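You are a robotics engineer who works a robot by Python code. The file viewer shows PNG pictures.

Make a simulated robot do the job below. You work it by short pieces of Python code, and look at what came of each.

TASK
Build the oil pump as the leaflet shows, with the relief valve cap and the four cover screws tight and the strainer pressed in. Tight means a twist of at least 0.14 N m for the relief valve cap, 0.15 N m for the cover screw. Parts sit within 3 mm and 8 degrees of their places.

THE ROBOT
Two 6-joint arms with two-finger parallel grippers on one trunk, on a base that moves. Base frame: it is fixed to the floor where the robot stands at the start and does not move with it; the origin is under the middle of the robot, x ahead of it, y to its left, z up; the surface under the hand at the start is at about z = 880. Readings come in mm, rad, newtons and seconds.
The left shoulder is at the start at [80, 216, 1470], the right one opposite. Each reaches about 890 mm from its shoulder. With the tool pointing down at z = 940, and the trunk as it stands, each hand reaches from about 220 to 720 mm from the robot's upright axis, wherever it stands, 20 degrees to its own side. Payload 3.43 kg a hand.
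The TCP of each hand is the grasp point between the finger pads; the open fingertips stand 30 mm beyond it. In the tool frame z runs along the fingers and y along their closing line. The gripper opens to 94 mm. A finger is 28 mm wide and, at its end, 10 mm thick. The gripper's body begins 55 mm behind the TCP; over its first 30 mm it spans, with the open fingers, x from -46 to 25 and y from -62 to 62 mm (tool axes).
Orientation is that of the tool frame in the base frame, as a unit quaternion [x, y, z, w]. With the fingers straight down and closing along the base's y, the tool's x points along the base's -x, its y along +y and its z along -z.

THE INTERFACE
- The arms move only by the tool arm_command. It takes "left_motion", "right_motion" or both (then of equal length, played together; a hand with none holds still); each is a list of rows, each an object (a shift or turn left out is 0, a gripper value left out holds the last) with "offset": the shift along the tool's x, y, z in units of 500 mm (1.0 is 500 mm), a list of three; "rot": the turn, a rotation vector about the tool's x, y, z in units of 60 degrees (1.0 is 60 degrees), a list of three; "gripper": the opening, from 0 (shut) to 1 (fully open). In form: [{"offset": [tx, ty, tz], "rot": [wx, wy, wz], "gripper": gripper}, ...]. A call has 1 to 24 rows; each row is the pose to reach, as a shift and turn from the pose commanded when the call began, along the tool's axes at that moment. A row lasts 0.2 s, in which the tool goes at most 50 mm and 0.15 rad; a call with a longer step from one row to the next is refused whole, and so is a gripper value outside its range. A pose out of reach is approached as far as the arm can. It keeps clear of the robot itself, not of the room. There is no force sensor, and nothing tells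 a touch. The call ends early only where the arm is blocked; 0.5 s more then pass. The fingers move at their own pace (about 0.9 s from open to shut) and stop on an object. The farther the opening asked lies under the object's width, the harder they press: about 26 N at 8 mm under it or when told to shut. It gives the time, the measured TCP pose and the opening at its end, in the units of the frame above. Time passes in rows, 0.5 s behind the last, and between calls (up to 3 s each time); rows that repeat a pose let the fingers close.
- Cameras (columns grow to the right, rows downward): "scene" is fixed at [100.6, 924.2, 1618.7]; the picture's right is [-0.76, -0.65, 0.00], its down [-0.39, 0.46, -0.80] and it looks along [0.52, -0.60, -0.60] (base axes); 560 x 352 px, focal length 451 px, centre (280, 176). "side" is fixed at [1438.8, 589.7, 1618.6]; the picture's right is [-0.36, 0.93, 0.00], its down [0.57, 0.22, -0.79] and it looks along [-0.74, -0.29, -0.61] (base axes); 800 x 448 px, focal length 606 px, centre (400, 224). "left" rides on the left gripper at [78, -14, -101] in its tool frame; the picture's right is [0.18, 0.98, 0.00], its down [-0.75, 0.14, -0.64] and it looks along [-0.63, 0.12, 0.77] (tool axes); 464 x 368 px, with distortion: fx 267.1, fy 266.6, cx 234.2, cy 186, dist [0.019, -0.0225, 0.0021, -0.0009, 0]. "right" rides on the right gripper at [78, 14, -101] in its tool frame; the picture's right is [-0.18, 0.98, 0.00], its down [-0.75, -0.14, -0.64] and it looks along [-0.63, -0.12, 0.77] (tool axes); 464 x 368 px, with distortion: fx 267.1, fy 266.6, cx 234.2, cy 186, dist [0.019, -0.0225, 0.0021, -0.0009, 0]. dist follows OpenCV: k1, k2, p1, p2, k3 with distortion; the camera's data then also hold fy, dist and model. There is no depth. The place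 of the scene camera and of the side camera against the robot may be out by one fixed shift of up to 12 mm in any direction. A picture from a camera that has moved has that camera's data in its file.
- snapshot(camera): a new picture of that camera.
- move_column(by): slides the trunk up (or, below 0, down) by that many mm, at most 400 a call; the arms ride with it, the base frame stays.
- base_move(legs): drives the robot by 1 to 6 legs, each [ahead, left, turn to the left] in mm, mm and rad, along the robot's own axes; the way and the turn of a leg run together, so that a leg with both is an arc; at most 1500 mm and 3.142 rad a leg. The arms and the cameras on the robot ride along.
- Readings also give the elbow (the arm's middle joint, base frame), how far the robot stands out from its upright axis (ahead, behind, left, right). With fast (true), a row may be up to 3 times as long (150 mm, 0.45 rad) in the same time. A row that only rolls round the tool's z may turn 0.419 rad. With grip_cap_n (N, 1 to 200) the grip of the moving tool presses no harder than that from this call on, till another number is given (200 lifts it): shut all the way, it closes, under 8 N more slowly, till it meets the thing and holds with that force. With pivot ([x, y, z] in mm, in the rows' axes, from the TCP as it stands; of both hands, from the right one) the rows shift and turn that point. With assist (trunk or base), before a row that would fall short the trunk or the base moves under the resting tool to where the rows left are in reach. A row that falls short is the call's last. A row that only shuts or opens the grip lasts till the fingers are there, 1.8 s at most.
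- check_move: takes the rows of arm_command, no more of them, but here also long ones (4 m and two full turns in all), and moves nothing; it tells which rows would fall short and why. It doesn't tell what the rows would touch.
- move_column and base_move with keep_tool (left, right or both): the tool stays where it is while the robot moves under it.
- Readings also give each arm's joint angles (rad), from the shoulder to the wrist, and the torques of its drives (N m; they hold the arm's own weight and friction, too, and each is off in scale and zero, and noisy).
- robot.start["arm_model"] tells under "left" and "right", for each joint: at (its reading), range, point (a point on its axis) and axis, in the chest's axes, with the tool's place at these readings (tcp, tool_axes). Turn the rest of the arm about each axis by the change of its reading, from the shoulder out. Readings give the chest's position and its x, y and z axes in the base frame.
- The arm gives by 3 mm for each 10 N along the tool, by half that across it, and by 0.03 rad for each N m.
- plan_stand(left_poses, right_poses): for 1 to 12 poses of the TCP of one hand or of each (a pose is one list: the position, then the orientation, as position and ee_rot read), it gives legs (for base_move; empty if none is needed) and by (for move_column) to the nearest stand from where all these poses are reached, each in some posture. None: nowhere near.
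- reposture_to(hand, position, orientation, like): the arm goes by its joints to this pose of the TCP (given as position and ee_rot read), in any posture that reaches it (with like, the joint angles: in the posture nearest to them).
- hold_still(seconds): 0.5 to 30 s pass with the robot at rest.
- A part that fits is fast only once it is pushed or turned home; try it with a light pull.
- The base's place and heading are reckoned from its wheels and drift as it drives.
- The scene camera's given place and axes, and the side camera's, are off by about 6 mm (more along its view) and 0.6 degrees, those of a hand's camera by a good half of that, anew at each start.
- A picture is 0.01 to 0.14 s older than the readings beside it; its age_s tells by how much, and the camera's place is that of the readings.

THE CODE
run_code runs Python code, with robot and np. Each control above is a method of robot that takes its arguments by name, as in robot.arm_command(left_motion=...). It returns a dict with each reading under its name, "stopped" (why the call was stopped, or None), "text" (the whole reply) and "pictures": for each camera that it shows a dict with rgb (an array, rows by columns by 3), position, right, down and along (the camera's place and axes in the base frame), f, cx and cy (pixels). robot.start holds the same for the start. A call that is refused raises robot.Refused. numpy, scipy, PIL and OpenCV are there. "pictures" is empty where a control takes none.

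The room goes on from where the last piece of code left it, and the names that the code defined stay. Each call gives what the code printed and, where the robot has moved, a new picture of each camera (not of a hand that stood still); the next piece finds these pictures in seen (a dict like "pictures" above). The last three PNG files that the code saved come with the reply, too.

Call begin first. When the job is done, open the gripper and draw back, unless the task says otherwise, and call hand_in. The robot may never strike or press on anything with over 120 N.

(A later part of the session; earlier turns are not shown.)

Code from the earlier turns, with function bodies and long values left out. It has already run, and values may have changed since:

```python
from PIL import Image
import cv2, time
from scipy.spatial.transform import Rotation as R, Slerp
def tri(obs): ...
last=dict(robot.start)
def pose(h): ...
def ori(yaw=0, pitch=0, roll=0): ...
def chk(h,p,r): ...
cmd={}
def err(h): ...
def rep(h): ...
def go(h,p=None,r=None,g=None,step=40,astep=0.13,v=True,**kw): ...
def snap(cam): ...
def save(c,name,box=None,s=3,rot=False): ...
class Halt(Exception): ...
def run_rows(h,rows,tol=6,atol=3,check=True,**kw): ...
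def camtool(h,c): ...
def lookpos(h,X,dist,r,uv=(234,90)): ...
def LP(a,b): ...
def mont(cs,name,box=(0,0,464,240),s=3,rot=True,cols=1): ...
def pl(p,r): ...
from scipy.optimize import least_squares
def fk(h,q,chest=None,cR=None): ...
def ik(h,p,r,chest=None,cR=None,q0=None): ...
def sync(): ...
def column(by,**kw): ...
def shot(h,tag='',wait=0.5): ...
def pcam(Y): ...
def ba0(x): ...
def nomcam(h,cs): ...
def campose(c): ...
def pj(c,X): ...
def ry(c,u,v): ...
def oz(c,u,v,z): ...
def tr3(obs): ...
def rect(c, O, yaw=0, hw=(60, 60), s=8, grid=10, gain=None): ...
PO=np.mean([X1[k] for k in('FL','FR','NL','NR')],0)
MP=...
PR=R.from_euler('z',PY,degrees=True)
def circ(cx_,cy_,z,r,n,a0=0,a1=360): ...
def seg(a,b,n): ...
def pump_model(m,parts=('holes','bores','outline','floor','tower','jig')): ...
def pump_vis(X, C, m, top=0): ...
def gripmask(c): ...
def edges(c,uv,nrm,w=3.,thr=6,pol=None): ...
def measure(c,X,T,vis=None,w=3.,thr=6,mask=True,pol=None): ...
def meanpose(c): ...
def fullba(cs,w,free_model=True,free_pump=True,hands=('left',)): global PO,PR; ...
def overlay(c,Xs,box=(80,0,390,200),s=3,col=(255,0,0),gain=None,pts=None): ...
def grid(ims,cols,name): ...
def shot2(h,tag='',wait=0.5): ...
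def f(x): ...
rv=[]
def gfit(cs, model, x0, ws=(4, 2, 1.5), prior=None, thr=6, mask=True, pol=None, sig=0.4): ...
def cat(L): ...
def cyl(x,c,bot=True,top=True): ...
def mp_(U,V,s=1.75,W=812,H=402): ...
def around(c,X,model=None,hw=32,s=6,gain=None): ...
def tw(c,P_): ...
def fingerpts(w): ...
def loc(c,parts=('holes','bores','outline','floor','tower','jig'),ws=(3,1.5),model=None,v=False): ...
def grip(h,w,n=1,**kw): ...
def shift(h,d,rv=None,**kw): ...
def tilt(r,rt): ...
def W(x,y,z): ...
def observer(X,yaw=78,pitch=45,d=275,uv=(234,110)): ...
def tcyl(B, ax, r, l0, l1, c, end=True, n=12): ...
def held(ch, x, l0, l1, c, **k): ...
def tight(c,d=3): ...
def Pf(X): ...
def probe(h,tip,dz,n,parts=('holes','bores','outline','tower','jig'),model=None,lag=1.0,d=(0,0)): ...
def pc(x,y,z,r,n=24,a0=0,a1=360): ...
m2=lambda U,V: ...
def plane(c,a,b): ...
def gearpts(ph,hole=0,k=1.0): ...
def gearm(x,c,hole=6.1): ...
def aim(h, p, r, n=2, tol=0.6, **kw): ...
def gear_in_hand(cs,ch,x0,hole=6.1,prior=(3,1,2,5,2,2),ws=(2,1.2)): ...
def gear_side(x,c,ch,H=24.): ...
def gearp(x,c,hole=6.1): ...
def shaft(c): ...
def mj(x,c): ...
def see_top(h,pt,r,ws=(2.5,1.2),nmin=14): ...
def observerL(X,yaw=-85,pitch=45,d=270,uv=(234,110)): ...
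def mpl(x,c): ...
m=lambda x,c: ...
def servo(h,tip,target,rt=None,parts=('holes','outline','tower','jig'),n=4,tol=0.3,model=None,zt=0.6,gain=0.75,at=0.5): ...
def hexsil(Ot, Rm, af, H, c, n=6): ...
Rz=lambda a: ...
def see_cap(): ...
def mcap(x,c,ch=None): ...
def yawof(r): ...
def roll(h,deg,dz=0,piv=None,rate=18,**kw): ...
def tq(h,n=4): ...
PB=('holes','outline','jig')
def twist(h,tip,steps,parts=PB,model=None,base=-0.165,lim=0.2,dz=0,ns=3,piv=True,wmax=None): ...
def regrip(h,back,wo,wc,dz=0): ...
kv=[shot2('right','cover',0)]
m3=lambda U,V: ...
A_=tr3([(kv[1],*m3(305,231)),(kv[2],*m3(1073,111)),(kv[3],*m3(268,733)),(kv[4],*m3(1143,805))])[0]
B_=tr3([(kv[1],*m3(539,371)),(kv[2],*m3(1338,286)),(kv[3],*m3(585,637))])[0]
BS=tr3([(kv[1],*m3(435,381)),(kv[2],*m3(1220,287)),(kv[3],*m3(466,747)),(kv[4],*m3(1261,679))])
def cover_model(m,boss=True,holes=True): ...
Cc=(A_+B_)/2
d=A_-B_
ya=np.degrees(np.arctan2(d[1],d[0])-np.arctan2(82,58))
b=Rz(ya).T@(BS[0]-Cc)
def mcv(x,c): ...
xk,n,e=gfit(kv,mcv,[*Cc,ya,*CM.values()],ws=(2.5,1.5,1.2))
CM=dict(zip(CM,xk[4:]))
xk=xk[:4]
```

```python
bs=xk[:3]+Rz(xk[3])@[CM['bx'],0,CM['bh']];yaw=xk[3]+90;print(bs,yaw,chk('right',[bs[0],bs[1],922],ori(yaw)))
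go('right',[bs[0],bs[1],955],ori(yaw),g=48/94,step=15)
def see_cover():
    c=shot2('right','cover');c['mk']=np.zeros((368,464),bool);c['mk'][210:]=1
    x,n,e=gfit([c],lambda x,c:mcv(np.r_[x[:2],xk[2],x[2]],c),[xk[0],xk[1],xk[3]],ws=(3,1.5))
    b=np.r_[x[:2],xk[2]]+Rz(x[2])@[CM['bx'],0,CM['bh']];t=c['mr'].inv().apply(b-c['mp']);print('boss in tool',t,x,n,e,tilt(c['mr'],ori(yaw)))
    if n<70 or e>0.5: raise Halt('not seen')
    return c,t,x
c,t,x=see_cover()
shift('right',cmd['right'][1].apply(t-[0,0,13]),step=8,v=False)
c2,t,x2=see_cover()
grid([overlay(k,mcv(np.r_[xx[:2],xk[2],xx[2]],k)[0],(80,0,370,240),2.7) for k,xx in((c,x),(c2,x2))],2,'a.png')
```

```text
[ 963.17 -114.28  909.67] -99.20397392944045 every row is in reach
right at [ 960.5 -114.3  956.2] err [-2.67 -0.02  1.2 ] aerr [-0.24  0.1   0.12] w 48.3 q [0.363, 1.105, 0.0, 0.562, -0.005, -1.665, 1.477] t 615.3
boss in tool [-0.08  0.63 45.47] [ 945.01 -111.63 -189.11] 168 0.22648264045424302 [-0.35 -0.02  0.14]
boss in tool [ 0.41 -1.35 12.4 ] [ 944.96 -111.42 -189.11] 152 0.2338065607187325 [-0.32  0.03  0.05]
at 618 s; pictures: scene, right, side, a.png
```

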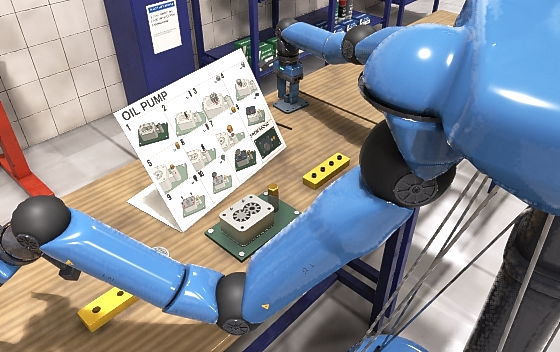

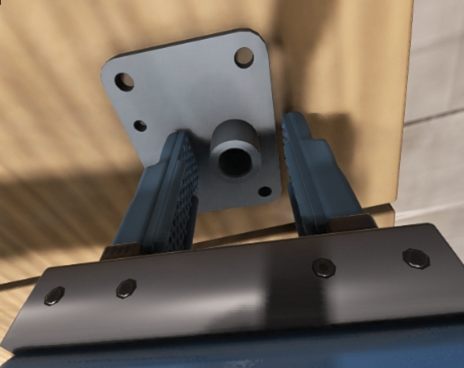

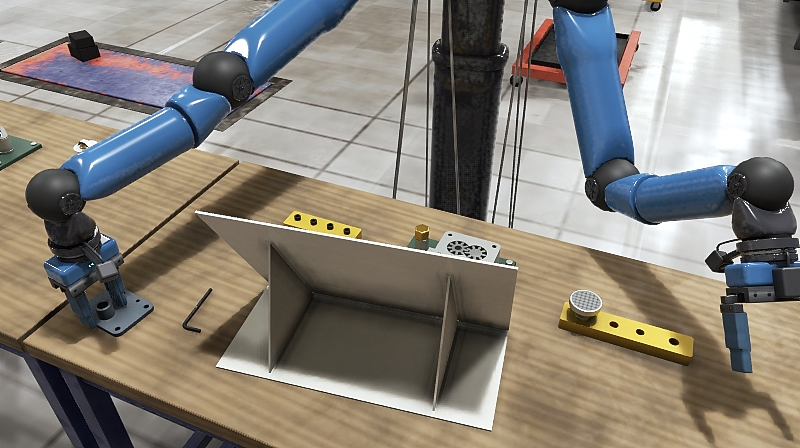

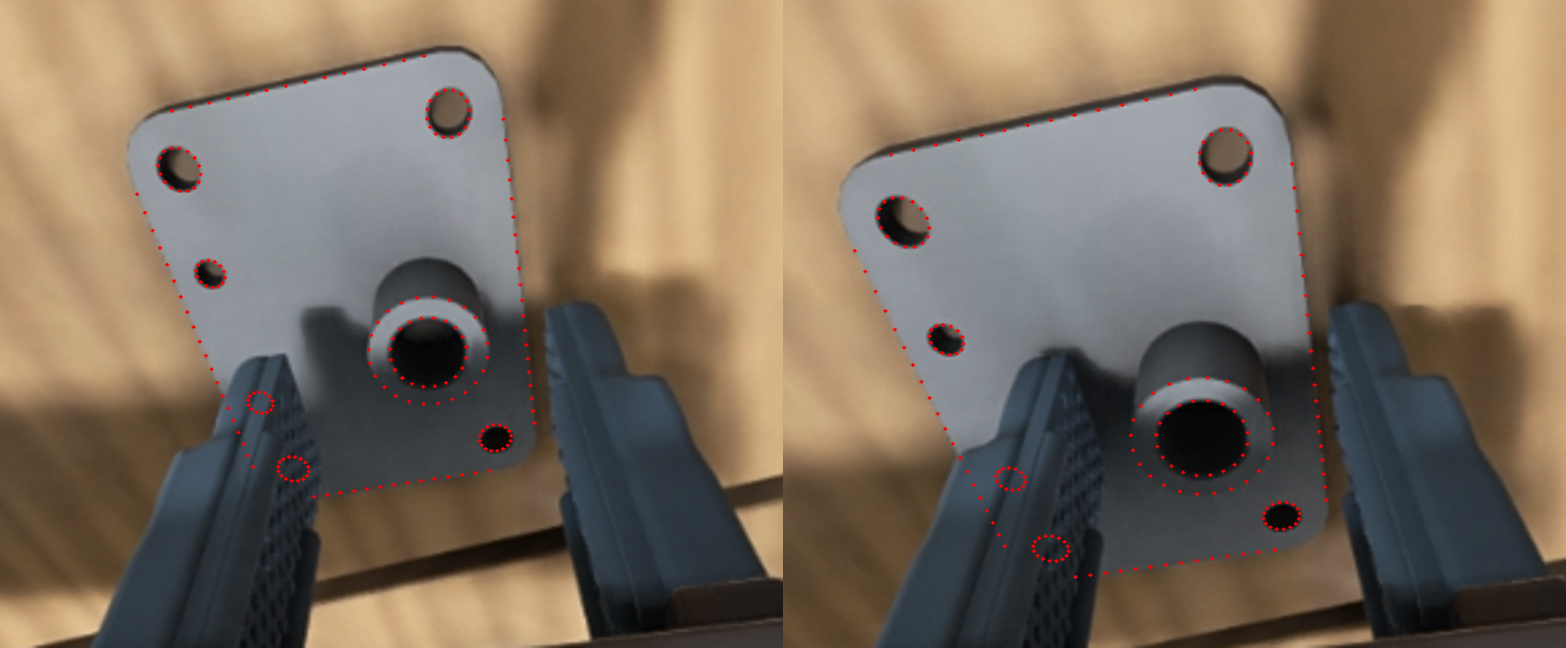

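```python
def fmask(c,d=5):
    mk=np.zeros((368,464),np.uint8);w=c['w']/2
    for s_ in (1,-1):
        for (z0,z1,th) in ((30,11,10.5),(13,-55,19)):
            P_=np.array([[x,s_*y,z] for x in(-14.5,14.5) for y in(w-0.8,w+th+0.5) for z in(z0,z1)])
            cv2.fillConvexPoly(mk,cv2.convexHull(pj(c,tw(c,P_)).round().astype(np.int32)),1)
    mk=cv2.dilate(mk,np.ones((d,d),np.uint8));mk[220:]=1;c['mk']=mk>0
gripmask_old=gripmask
def gripmask(c):
    fmask(c);return c['mk']
shift('right',cmd['right'][1].apply([0.2,-0.9,0]),v=False)
print(grip('right',30));print(grip('right',12))
shift('right',[0,0,12],step=5,v=False);shift('right',[0,0,40],step=15,v=False)
c=shot2('right','cover');print(c['w'],last['right_joint torques'])
# cover pose in tool: origin x[:3], rotation R0*rotvec
R0c=ori(-90).inv()*R.from_euler('z',180,degrees=True)
def mhand(x,c,ch=None):
    ch=c if ch is None else ch
    Rr=R.from_rotvec(np.radians(x[3:6]))*R0c;X,T=cover_model(CM);r=ch.get('fr',ch['mr'])
    return tw(ch,Rr.apply(X)+x[:3]),r.apply(Rr.apply(T))
x0=np.r_[np.array([0.2,0,12.4])-R0c.apply([CM['bx'],0,CM['bh']]),0,0,0];print(x0)
xh,n,e=gfit([c],mhand,x0,ws=(3,1.5,1.2));print(xh,n,e)
Image.fromarray(overlay(c,mhand(xh,c)[0],(80,0,370,240),3.5)).save('a.png')
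```

```text
30.0
25.5
25.5 [-0.43, 25.67, -0.37, 5.98, 0.05, -0.07, -0.16]
[  0.2  -17.21  34.45   0.     0.     0.  ]
[ -0.03 -17.29  34.77  -0.14   0.24  -0.03] 122 0.14484435849849137
at 622 s; pictures: scene, right, side, a.png
```

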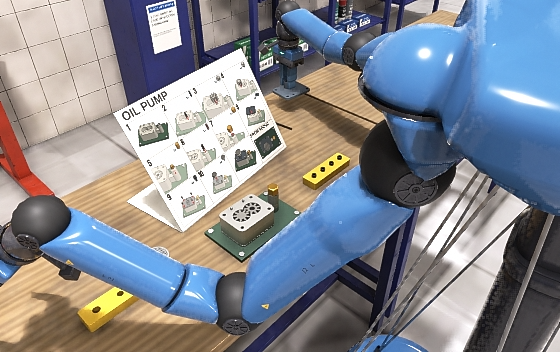

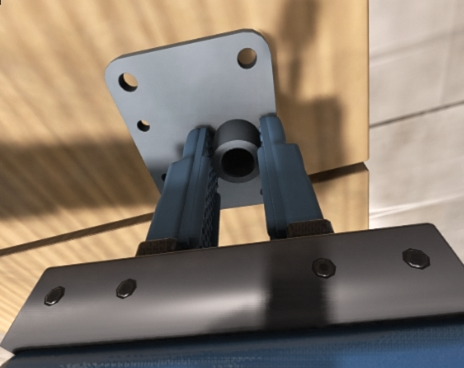

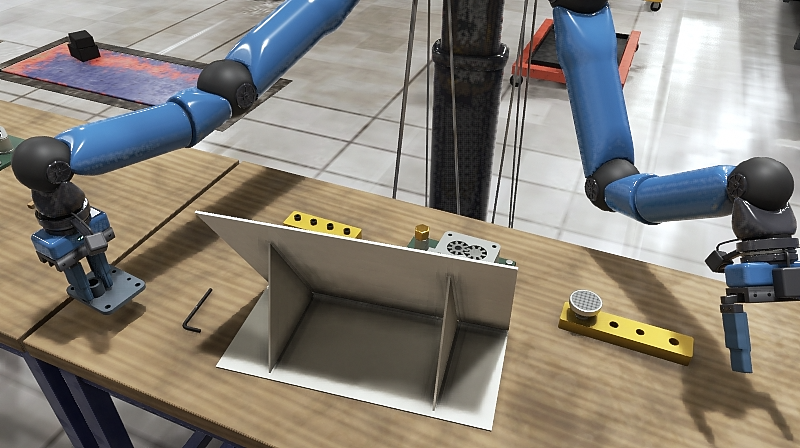

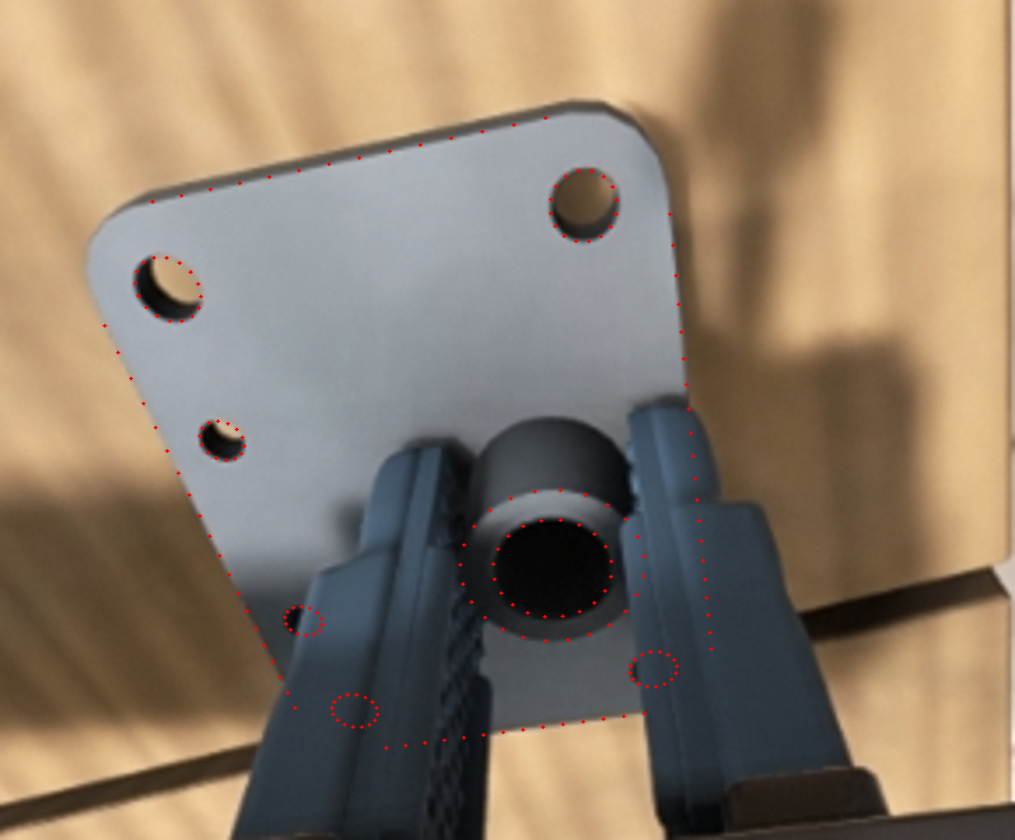

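```python
column(207)
go('right',[900,-120,1080],ori(-99),v=False,step=25);go('right',[760,-60,1045],ori(-60),v=False,step=25,astep=0.12)
go('right',[660,100,1035],ori(20),v=False,step=25,astep=0.12);go('right',[640,180,1035],ori(87.9),v=False,step=25,astep=0.12)
go('left',[660,680,1120],ori(-20,40),v=False)
go('right',W(-17.2,0,80),ori(87.9),step=25)
p,rr=observerL(W(0,0,10),yaw=-70,pitch=45,d=255,uv=(234,105));print(p,chk('left',p,rr));go('left',p,rr)
cr=shot2('right','cover');cl=shot2('left','cover',0);loc(cl,PB,v=True);loc(cr,('jig',),v=True)
xh2,n,e=gfit([cr],mhand,xh,ws=(2,1.2));print(xh2,n,e)
grid([overlay(k,np.vstack([mhand(xh2,k,cr)[0],PO+PR.apply(pump_model(MP,PB)[0])]),(90,0,380,230),2.8) for k in (cl,cr)],2,'a.png')
```

```text
chest [220.9, 258.9, 1499.0] [-833.0, 7.0]
right at [ 630.7  407.2 1020.5] err [2.99 1.6  2.17] aerr [ 0.33  0.16 -0.17] w 25.5 q [-0.745, 0.333, 0.0, 1.531, 0.007, -1.861, -0.675] t 639.1
[ 608.62  499.77 1029.81] every row is in reach
left at [ 606.9  501.  1030.7] err [-1.72  1.23  0.89] aerr [ 0.    0.02 -0.17] w 93.9 q [0.394, -0.089, 0.0, 1.904, 0.813, -1.852, -1.504] t 641.0
loc n 185 d [ 0.66 -0.27  0.98  0.35  0.13 -0.43] sd [0.13 0.14 0.12] med 0.34
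loc n 26 d [-0.83  0.03 -0.63  0.04  0.18 -0.09] sd [0.18 0.5  0.24] med 0.31
[  0.09 -17.09  34.62   0.18   0.28   0.04] 109 0.15166052443566064
at 641 s; pictures: scene, right, left, side, a.png
```

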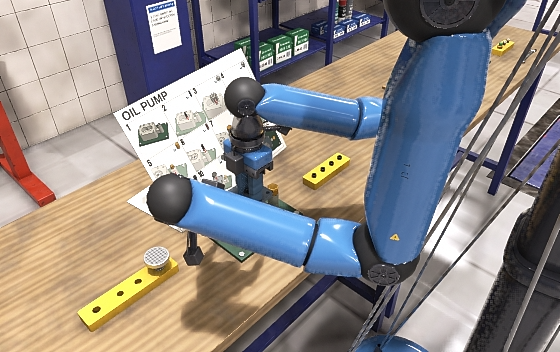

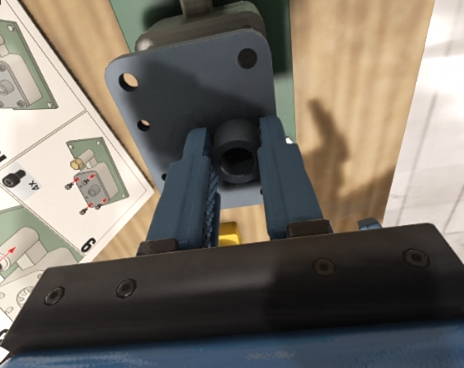

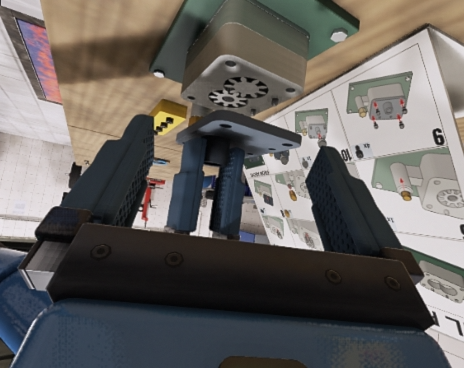

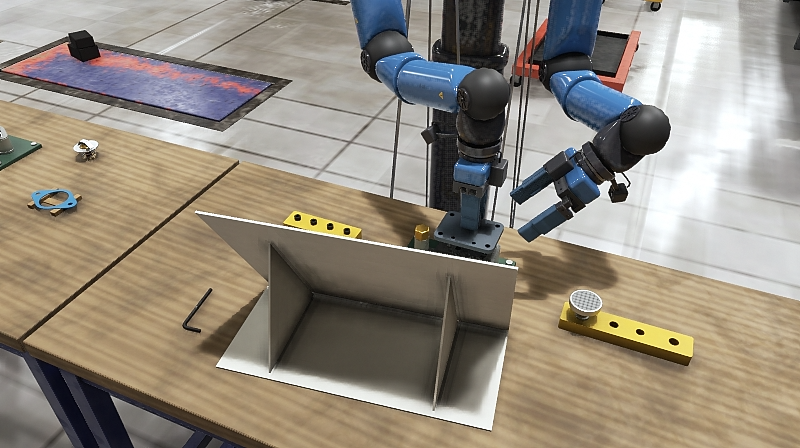

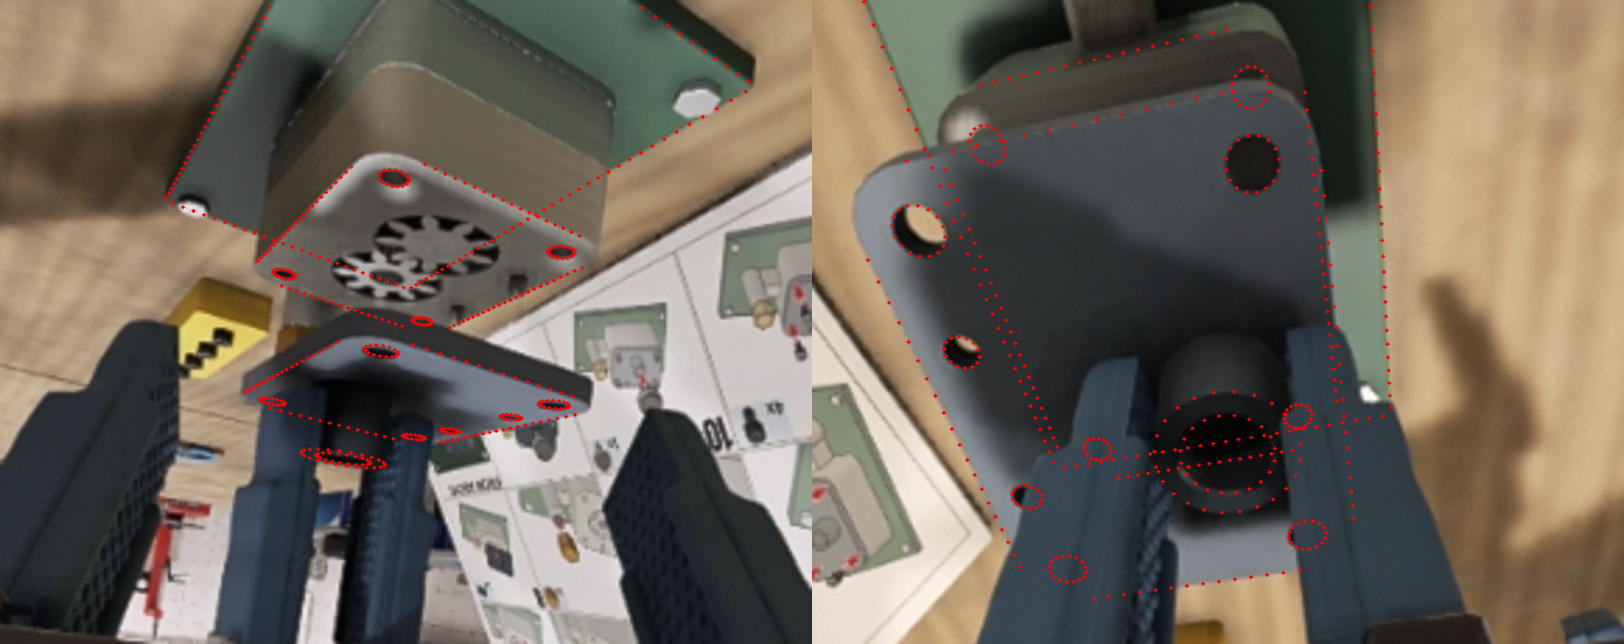

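```python
p,rr=observerL(W(-10,0,5),yaw=-38,pitch=38,d=245,uv=(234,100));print(p,chk('left',p,rr));go('left',p,rr)
cl=shot2('left','cover');loc(cl,PB,v=True);CL0=cl
xh=(xh+xh2)/2;Rr_=R.from_rotvec(np.radians(xh[3:6]))*R0c
TH=7.
def cover_left_model():
    L=[circ(sx*29,sy*41,0,CM['hr'],16) for sx,sy in((-1,1),(-1,-1),(1,1))]+[circ(31,18,0,CM['dr'],12)]
    L+=[seg([-40,-38,0],[-40,38,0],24),seg([-26,52,0],[26,52,0],16),seg([-40,-38,-TH],[-40,38,-TH],24),seg([-26,52,-TH],[26,52,-TH],16),seg([40,10,0],[40,38,0],10)]
    return cat(L)
def cover_state(show=None):
    cr=shot2('right','cover');cl=shot2('left','cover',0);cl['fp'],cl['fr']=CL0['fp'],CL0['fr']
    XL,TL_=cover_left_model();XLt=Rr_.apply(XL)+xh[:3];TLt=Rr_.apply(TL_)
    XJ,TJ=cat([seg([s_*MP['jx'],-119,MP['jz']],[s_*MP['jx'],75,MP['jz']],60) for s_ in(1,-1)])
    XJw=PO+PR.apply(XJ);TJw=PR.apply(TJ);d=np.zeros(6)
    def setp(d): cr['fp']=cr['mp']+d[:3];cr['fr']=R.from_rotvec(d[3:]/200)*cr['mr']
    setp(d);fmask(cr);mk=cr['mk'].astype(np.uint8)
    hull=pj(cr,tw(cr,Rr_.apply([[a,b,z] for a in(-42,42) for b in(-54,54) for z in(0,-7)])+xh[:3]));cv2.fillConvexPoly(mk,cv2.convexHull(hull.round().astype(np.int32)),1);cr['mk']=mk>0
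    for w in (3,1.5,1.2):
        setp(d);i,uv,n=measure(cr,XJw,TJw,None,w);j,uv2,n2=measure(cl,tw(cr,XLt),cr['fr'].apply(TLt),None,w,thr=4)
        def f(d):
            setp(d);e=np.r_[((pj(cr,XJw[i])-uv)*n).sum(1),((pj(cl,tw(cr,XLt[j]))-uv2)*n2).sum(1)]/0.35
            return np.r_[np.sign(e)*np.sqrt(np.log1p(e*e)),d[:3]/0.5,d[3:]/0.25]
        s=least_squares(f,d);d=s.x;setp(d)
    dw=Pf(tw(cr,Rr_.apply([[31,18,-TH],[31,-18,-TH],[0,0,-TH]])+xh[:3]));ang=np.degrees((PR.inv()*cr['fr']*Rr_).as_rotvec())
    print(' dowel holes',dw[0]-[31,18,0],dw[1]-[31,-18,0],'centre',dw[2],'ang',ang,'d',d[:3],len(i),len(j),'t4',last['right_joint torques'][3])
    if show: grid([overlay(cl,tw(cr,XLt),(120,10,350,180),3.5),overlay(cr,XJw,(90,0,380,215),2.8)],2,show)
    return dw,ang,cr,cl
dw,ang,cr,cl=cover_state()
shift('right',-PR.apply(dw[2]-[0,0,16]),rv=-ang*0.7,step=10,v=False)
dw,ang,cr,cl=cover_state('a.png')
```

```text
[ 571.67  454.5  1035.3 ] every row is in reach
left at [ 572.9  455.8 1037.2] err [1.23 1.3  1.9 ] aerr [-0.2   0.28 -0.25] w 93.9 q [0.152, -0.414, 0.0, 2.244, 0.524, -1.419, -0.895] t 643.0
loc n 179 d [-0.12 -0.08  0.09  0.05 -0.01 -0.25] sd [0.17 0.11 0.14] med 0.31
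 dowel holes [ 1.95  1.38 40.  ] [ 1.84  1.38 39.93] centre [ 1.89  1.47 40.03] ang [ 0.11  0.12 -0.18] d [-1.15 -0.81 -0.69] 38 141 t4 5.37
 dowel holes [ 1.13  0.41 16.08] [ 1.05  0.41 16.17] centre [ 1.09  0.48 16.04] ang [-0.15 -0.16 -0.12] d [-0.8  -0.26 -0.11] 33 140 t4 5.83
at 645 s; pictures: scene, right, left, side, a.png
```

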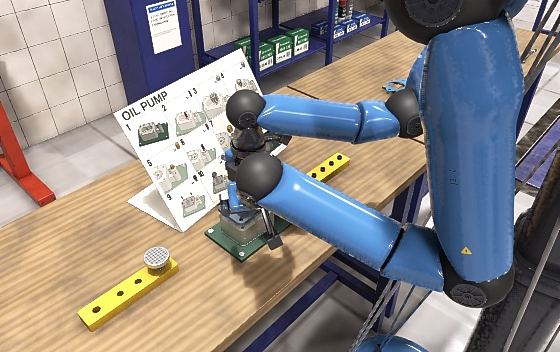

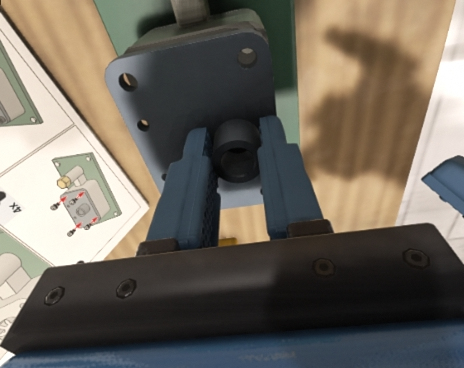

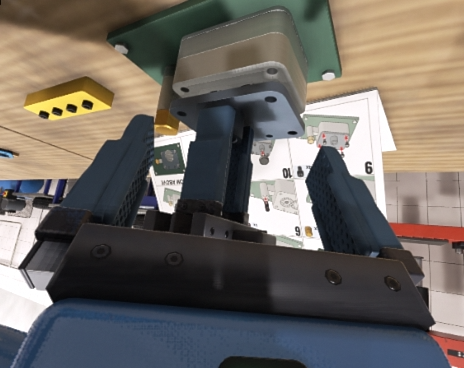

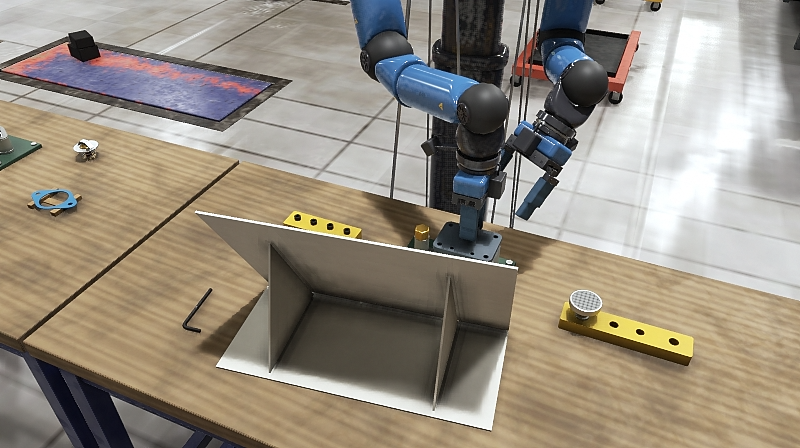

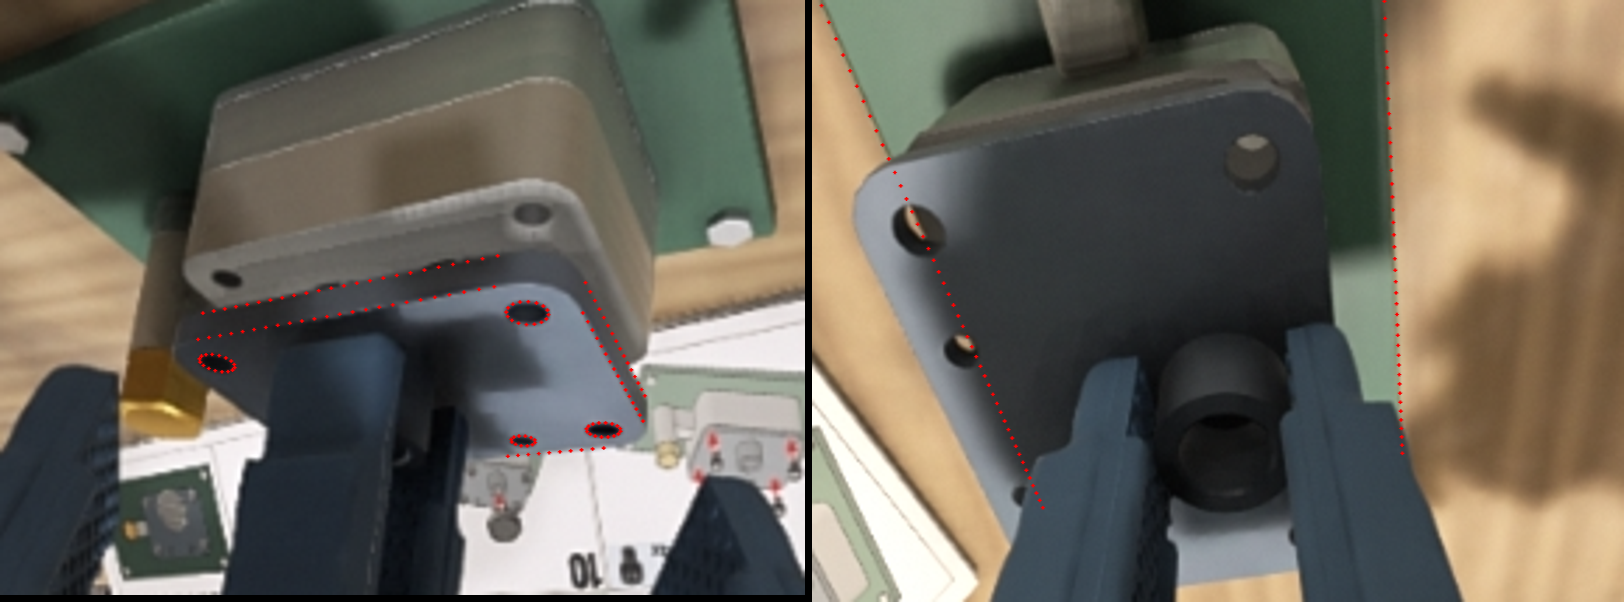

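```python
for i in range(6):
    e=np.array([0,0,7.8])-(dw[0]+dw[1])/2+[31,0,0]
    if np.hypot(*e[:2])<0.3 and abs(e[2])<0.7: break
    shift('right',PR.apply(np.where(abs(e)>2,e,e*0.6)),step=10,v=False);dw,ang,cr,cl=cover_state()
z0=dw[2][2]-cmd['right'][0][2]
for i in range(8):
    shift('right',[0,0,-1.4],v=False);dw,ang,cr,cl=cover_state('a.png');lag=dw[2][2]-z0-cmd['right'][0][2];print('   lag',round(lag,2))
    if lag>1.4: break
```

```text
dowel holes [-0.62 -0.13  8.1 ] [-0.67 -0.13  8.18] centre [-0.64 -0.09  8.07] ang [-0.13 -0.14 -0.08] d [-0.33 -1.07 -0.54] 33 132 t4 5.62
 dowel holes [-0.35  0.01  7.36] [-0.41  0.01  7.45] centre [-0.38  0.06  7.31] ang [-0.14 -0.18 -0.11] d [ 0.01 -0.23 -0.14] 33 130 t4 5.43
 dowel holes [-0.01  0.14  7.48] [-0.07  0.14  7.58] centre [-0.04  0.19  7.43] ang [-0.16 -0.17 -0.08] d [ 0.06 -0.21 -0.11] 33 133 t4 5.7
 dowel holes [0.18 0.3  6.62] [0.13 0.3  6.71] centre [0.16 0.35 6.56] ang [-0.15 -0.19 -0.09] d [-0.43 -0.14 -0.33] 33 143 t4 5.71
   lag 0.53
 dowel holes [0.37 0.46 5.83] [0.33 0.46 5.91] centre [0.35 0.5  5.75] ang [-0.13 -0.22 -0.07] d [-0.16 -0.1  -0.89] 33 146 t4 5.98
   lag 1.12
 dowel holes [0.36 0.43 4.81] [0.27 0.43 4.9 ] centre [0.31 0.51 4.77] ang [-0.15 -0.16 -0.14] d [-0.7  -0.39 -0.49] 33 142 t4 5.75
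   lag 1.53
at 652 s; pictures: scene, right, side, a.png
```

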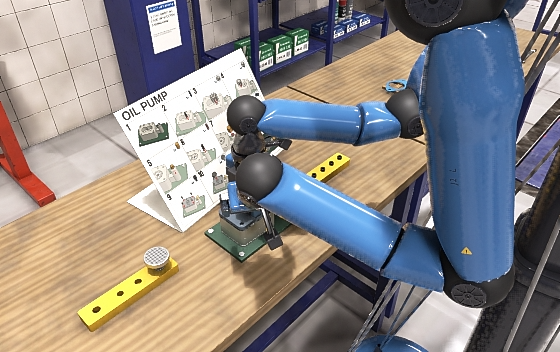

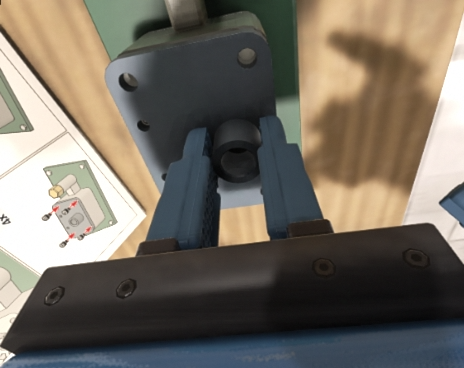

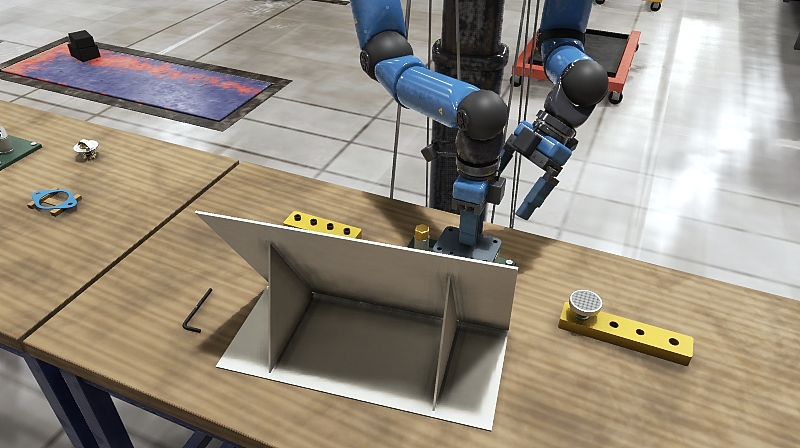

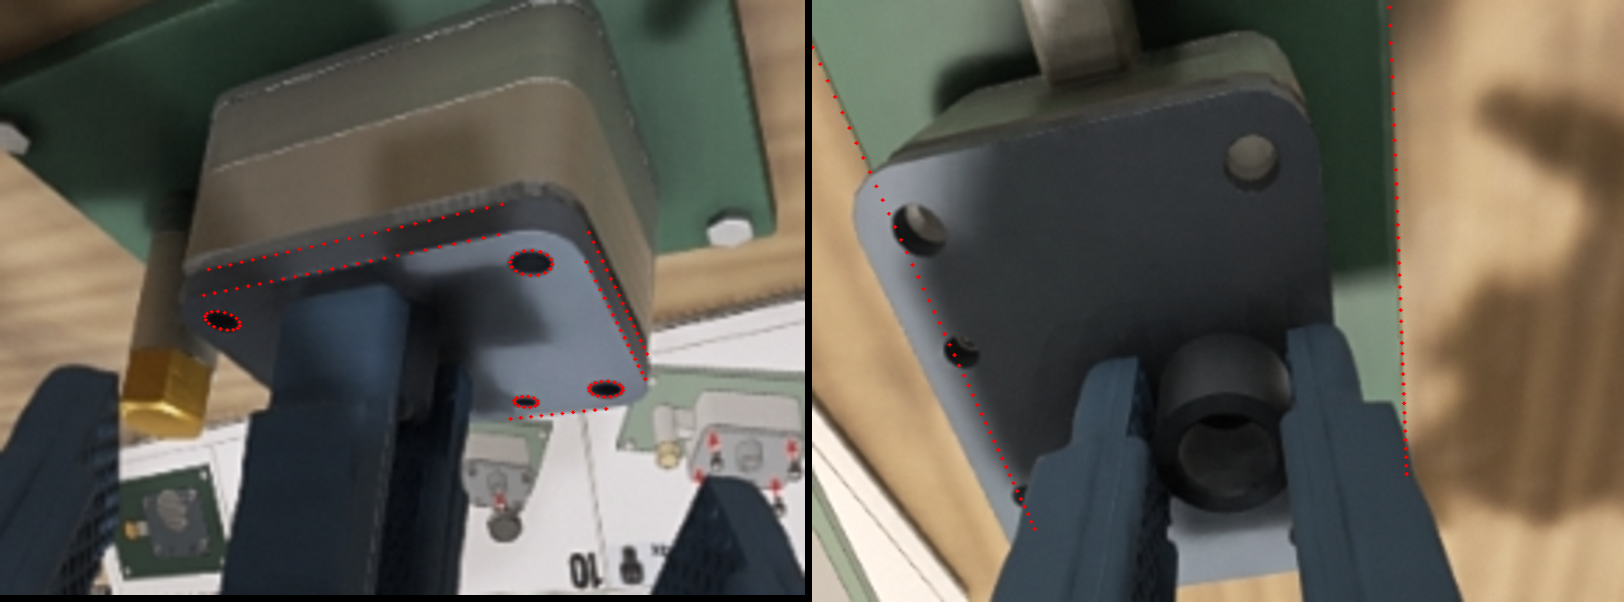

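```python
shift('right',[-0.3,-0.4,0],v=False)
for i in range(8):
    shift('right',[0,0,-1.2],v=False);dw,ang,cr,cl=cover_state('a.png');lag=dw[2][2]-z0-cmd['right'][0][2];print('   lag',round(lag,2))
    if lag>3.0 or abs(ang).max()>0.8: break
xh2,n,e=gfit([cr],mhand,xh,ws=(2,1.2));print(xh2-xh,n,e)
```

```text
dowel holes [-0.19  0.23  2.99] [-0.27  0.23  3.14] centre [-0.23  0.3   2.96] ang [-0.23 -0.19 -0.12] d [-0.08 -0.94  0.21] 33 142 t4 5.67
   lag 0.93
 dowel holes [-0.41 -0.2   2.21] [-0.41 -0.2   2.32] centre [-0.41 -0.2   2.18] ang [-0.18 -0.16 -0.01] d [ 0.16 -1.18 -0.41] 32 123 t4 5.94
   lag 1.35
 dowel holes [-0.41 -0.47  1.18] [-0.47 -0.47  1.24] centre [-0.44 -0.41  1.06] ang [-0.1  -0.29 -0.1 ] d [-0.67 -1.12  0.1 ] 32 144 t4 5.6
   lag 1.42
 dowel holes [-0.33 -0.12  0.99] [-0.41 -0.12  1.07] centre [-0.37 -0.05  0.98] ang [-0.12 -0.09 -0.14] d [-0.45 -0.49 -0.07] 31 145 t4 4.66
   lag 2.54
right at [628.3 405.4 981.1] err [2.88 1.77 5.3 ] aerr [ 0.16 -0.   -0.3 ] w 25.7 q [-0.749, 0.312, 0.0, 1.436, 0.002, -1.747, -0.675] t 656.1
Traceback (most recent call last):
  File "code80", line 4, in <module>
    shift('right',[0,0,-1.2],v=False);dw,ang,cr,cl=cover_state('a.png');lag=dw[2][2]-z0-cmd['right'][0][2];print('   lag',round(lag,2))
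    ~~~~~^^^^^^^^^^^^^^^^^^^^^^^^^^^^
  File "code23", line 19, in shift
    return go(h,p+np.array(d,float),r,**kw)
  File "code4", line 32, in go
    res=run_rows(h,path_rows(p0,r0,[(p,r,g)],step,astep),**kw)
  File "code5", line 20, in run_rows
    rep(h); raise Halt('large error')
            ^^^^^^^^^^^^^^^^^^^^^^^^^
Halt: large error
at 656 s; pictures: scene, right, side, a.png
```

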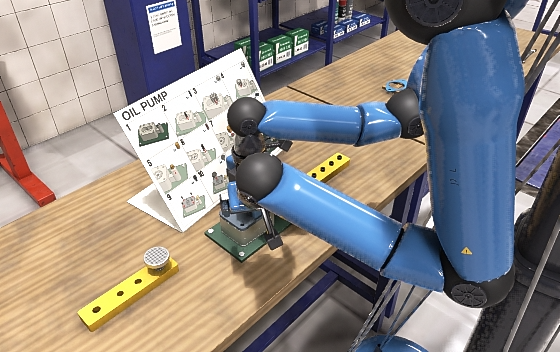

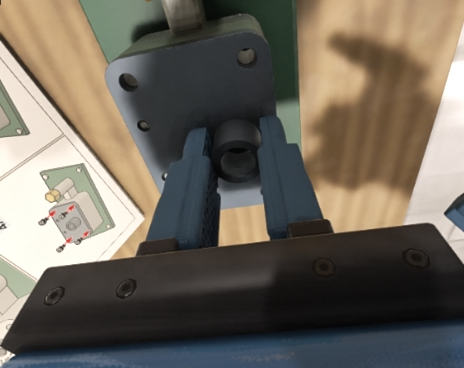

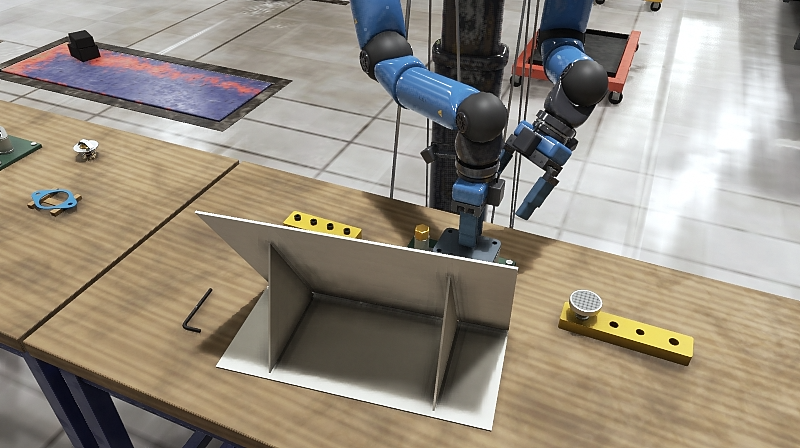

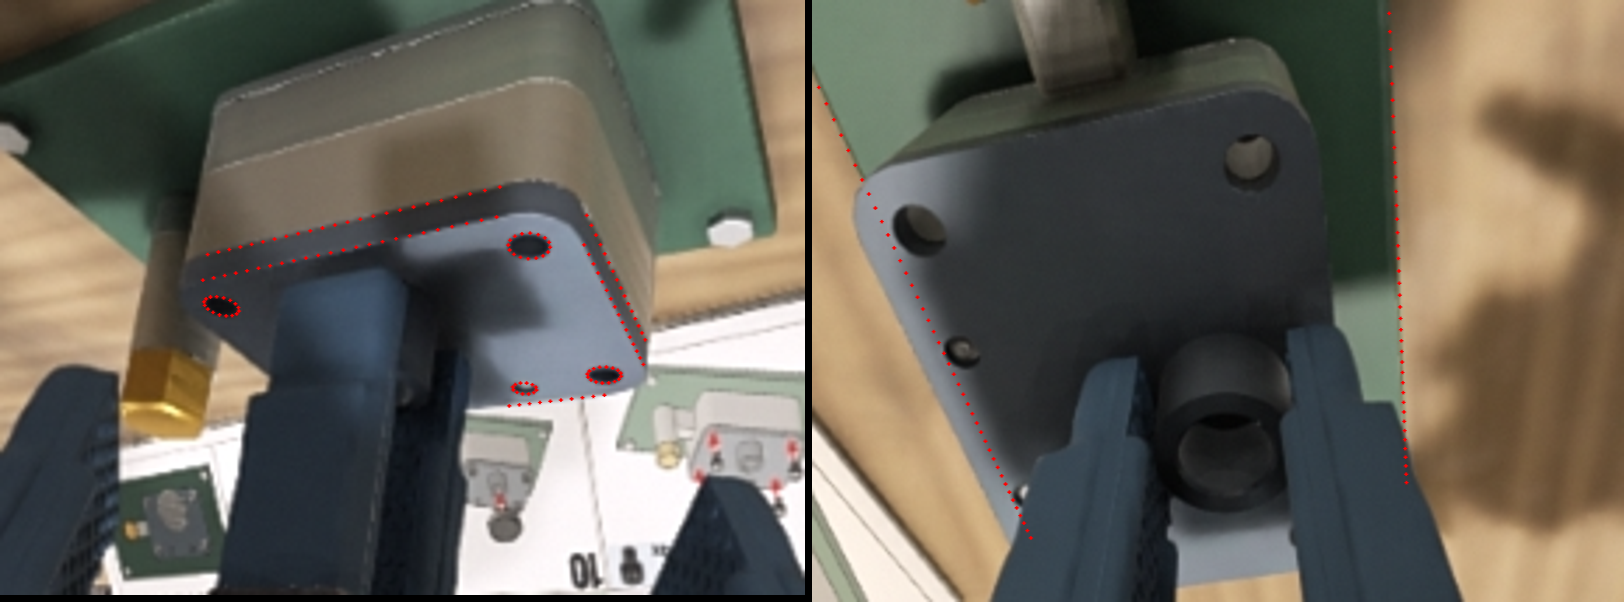

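```python
shift('right',[0,0,-2.5],v=False,tol=12);dw,ang,cr,cl=cover_state()
shift('right',[0,0,4.5],v=False,tol=12)
grip('right',32);grip('right',50);shift('right',[0,0,40],step=12,v=False)
cl=shot2('left','coveron',0);cl['fp'],cl['fr']=CL0['fp'],CL0['fr']
go('left',[600,560,1050],ori(-30,15),v=False)
go('right',W(15,0,75),ori(-2.1),g=1,v=False);c1=shot2('right','coveron');loc(c1,('jig',),v=True)
def mcp(x,c):
    X,T=cover_model(CM);Rr=R.from_rotvec(np.radians(x[3:6]));return PO+PR.apply(Rr.apply(X)+x[:3]),PR.apply(Rr.apply(T))
xcv,n,e=gfit([c1,cl],mcp,[0,0,8,0,0,0],ws=(2,1.2));print(xcv,n,e)
grid([overlay(cl,None,(150,20,330,150),4.5),overlay(c1,mcp(xcv,c1)[0],(120,10,360,190),3.3)],2,'a.png')
```

```text
dowel holes [-0.1   0.21  0.98] [-0.17  0.21  1.04] centre [-0.14  0.27  0.95] ang [-0.09 -0.12 -0.11] d [-0.5   0.38 -0.06] 32 144 t4 2.94
loc n 33 d [-0.46 -0.63 -0.83 -0.05  0.08 -0.04] sd [0.22 0.19 0.15] med 0.35
[-0.4  -0.02  7.86  0.03  0.17  0.04] 361 0.17516954404893814
at 665 s; pictures: scene, right, left, side, a.png
```

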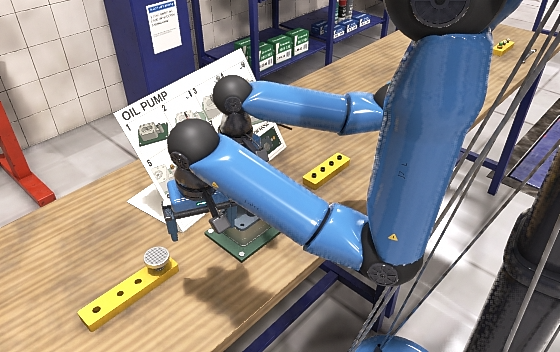

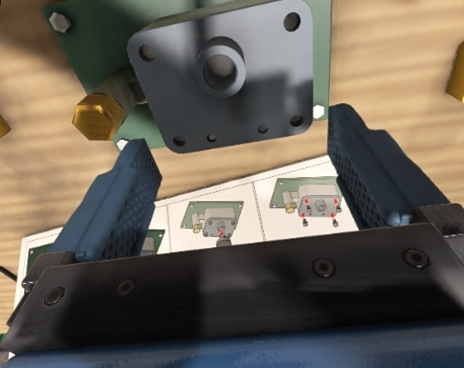

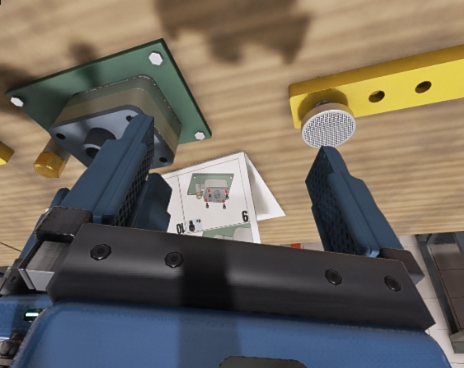

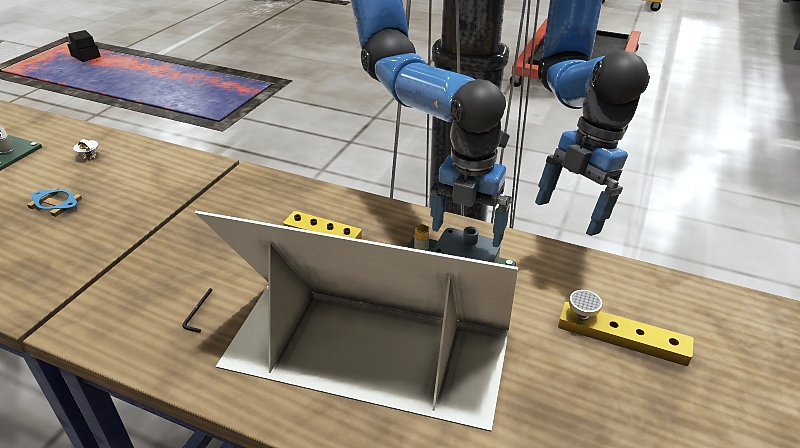

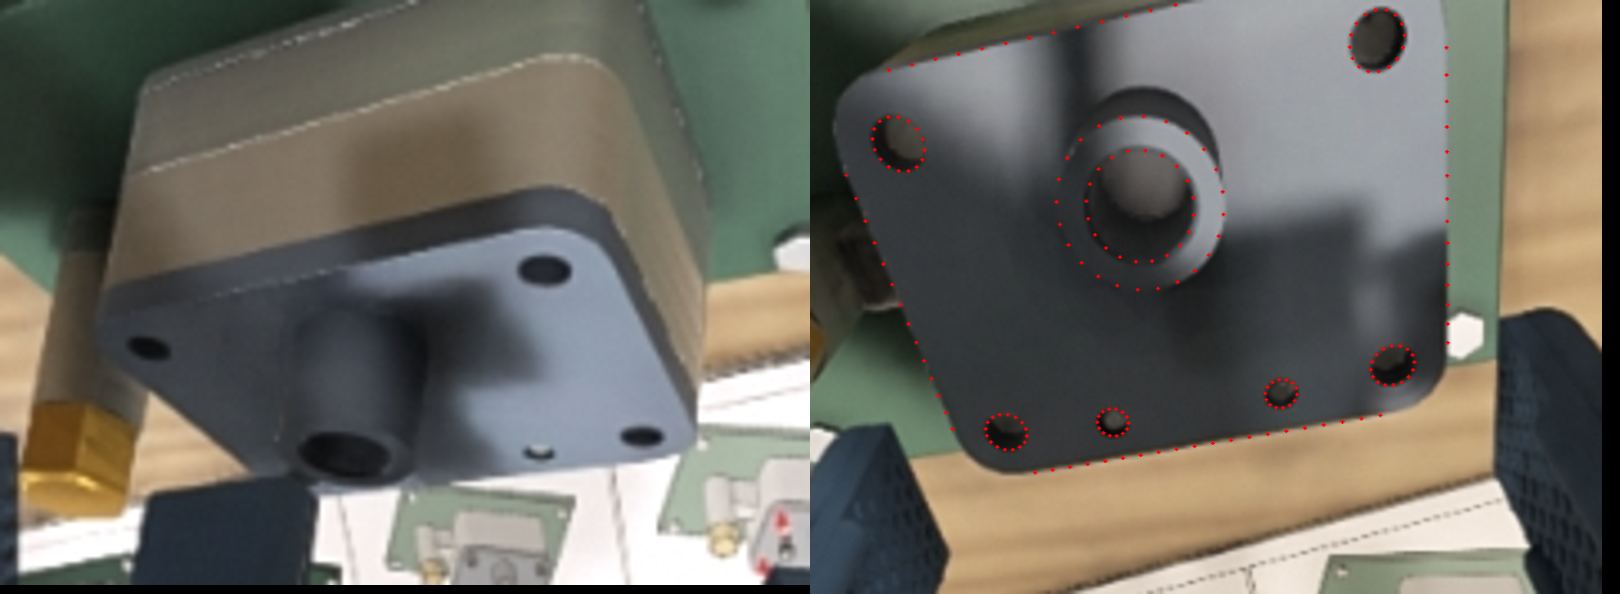

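```python
cvw=[c1]
for p,rr in [(W(-25,-10,80),ori(-2.1)),(W(0,0,85),ori(-60)),(W(-10,-20,85),ori(80)),(W(0,-20,85),ori(170))]:
    go('right',p,rr,v=False);c=shot2('right','coveron');loc(c,('jig',));cvw.append(c)
sv=[]
for p,rr in [([640,200,1025],ori(60)),([640,125,985],ori(0)),([615,125,975],ori(0)),([600,125,985],ori(0,20))]:
    go('right',p,rr,v=False);sv.append(shot2('right','screws'))
xcv2,n,e=gfit(cvw+[cl],mcp,xcv,ws=(2,1.2));print(xcv2,n,e)
S_=[]
for a,b in (((237,162),(1121,281)),((323,149),(1195,271)),((412,136),(1270,261)),((505,123),(1348,252))):
    X=tr3([(rv[0],*mp_(*a)),(rv[1],*mp_(*b))])[0]
    x,n,e=gfit(sv[1:]+rv[:2],cyl,[X[0],X[1],6.5,X[2]+2,X[2]-6],ws=(2.5,1.5));print(X,x,n,e);S_.append(x)
grid([around(k,[*s_[:2],s_[3]-3],cyl(s_,k)[0],hw=20,s=10,gain=.5) for k in sv[1:] for s_ in S_],4,'a.png')
```

```text
[-0.43 -0.12  7.78  0.04  0.11  0.03] 1069 0.2291678664173137
[632.83  61.25 908.27] [632.73  60.74   6.37 909.39 902.09] 176 0.3370212354074559
[633.99  97.34 908.27] [634.08  96.83   6.4  909.55 902.09] 207 0.15288261905618228
[635.71 133.11 907.31] [635.43 133.01   6.41 909.35 902.22] 208 0.24170262825880365
[637.29 169.3  907.71] [636.39 169.05   6.48 910.03 903.14] 202 0.3391434356703813
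at 687 s; pictures: scene, right, side, a.png
```

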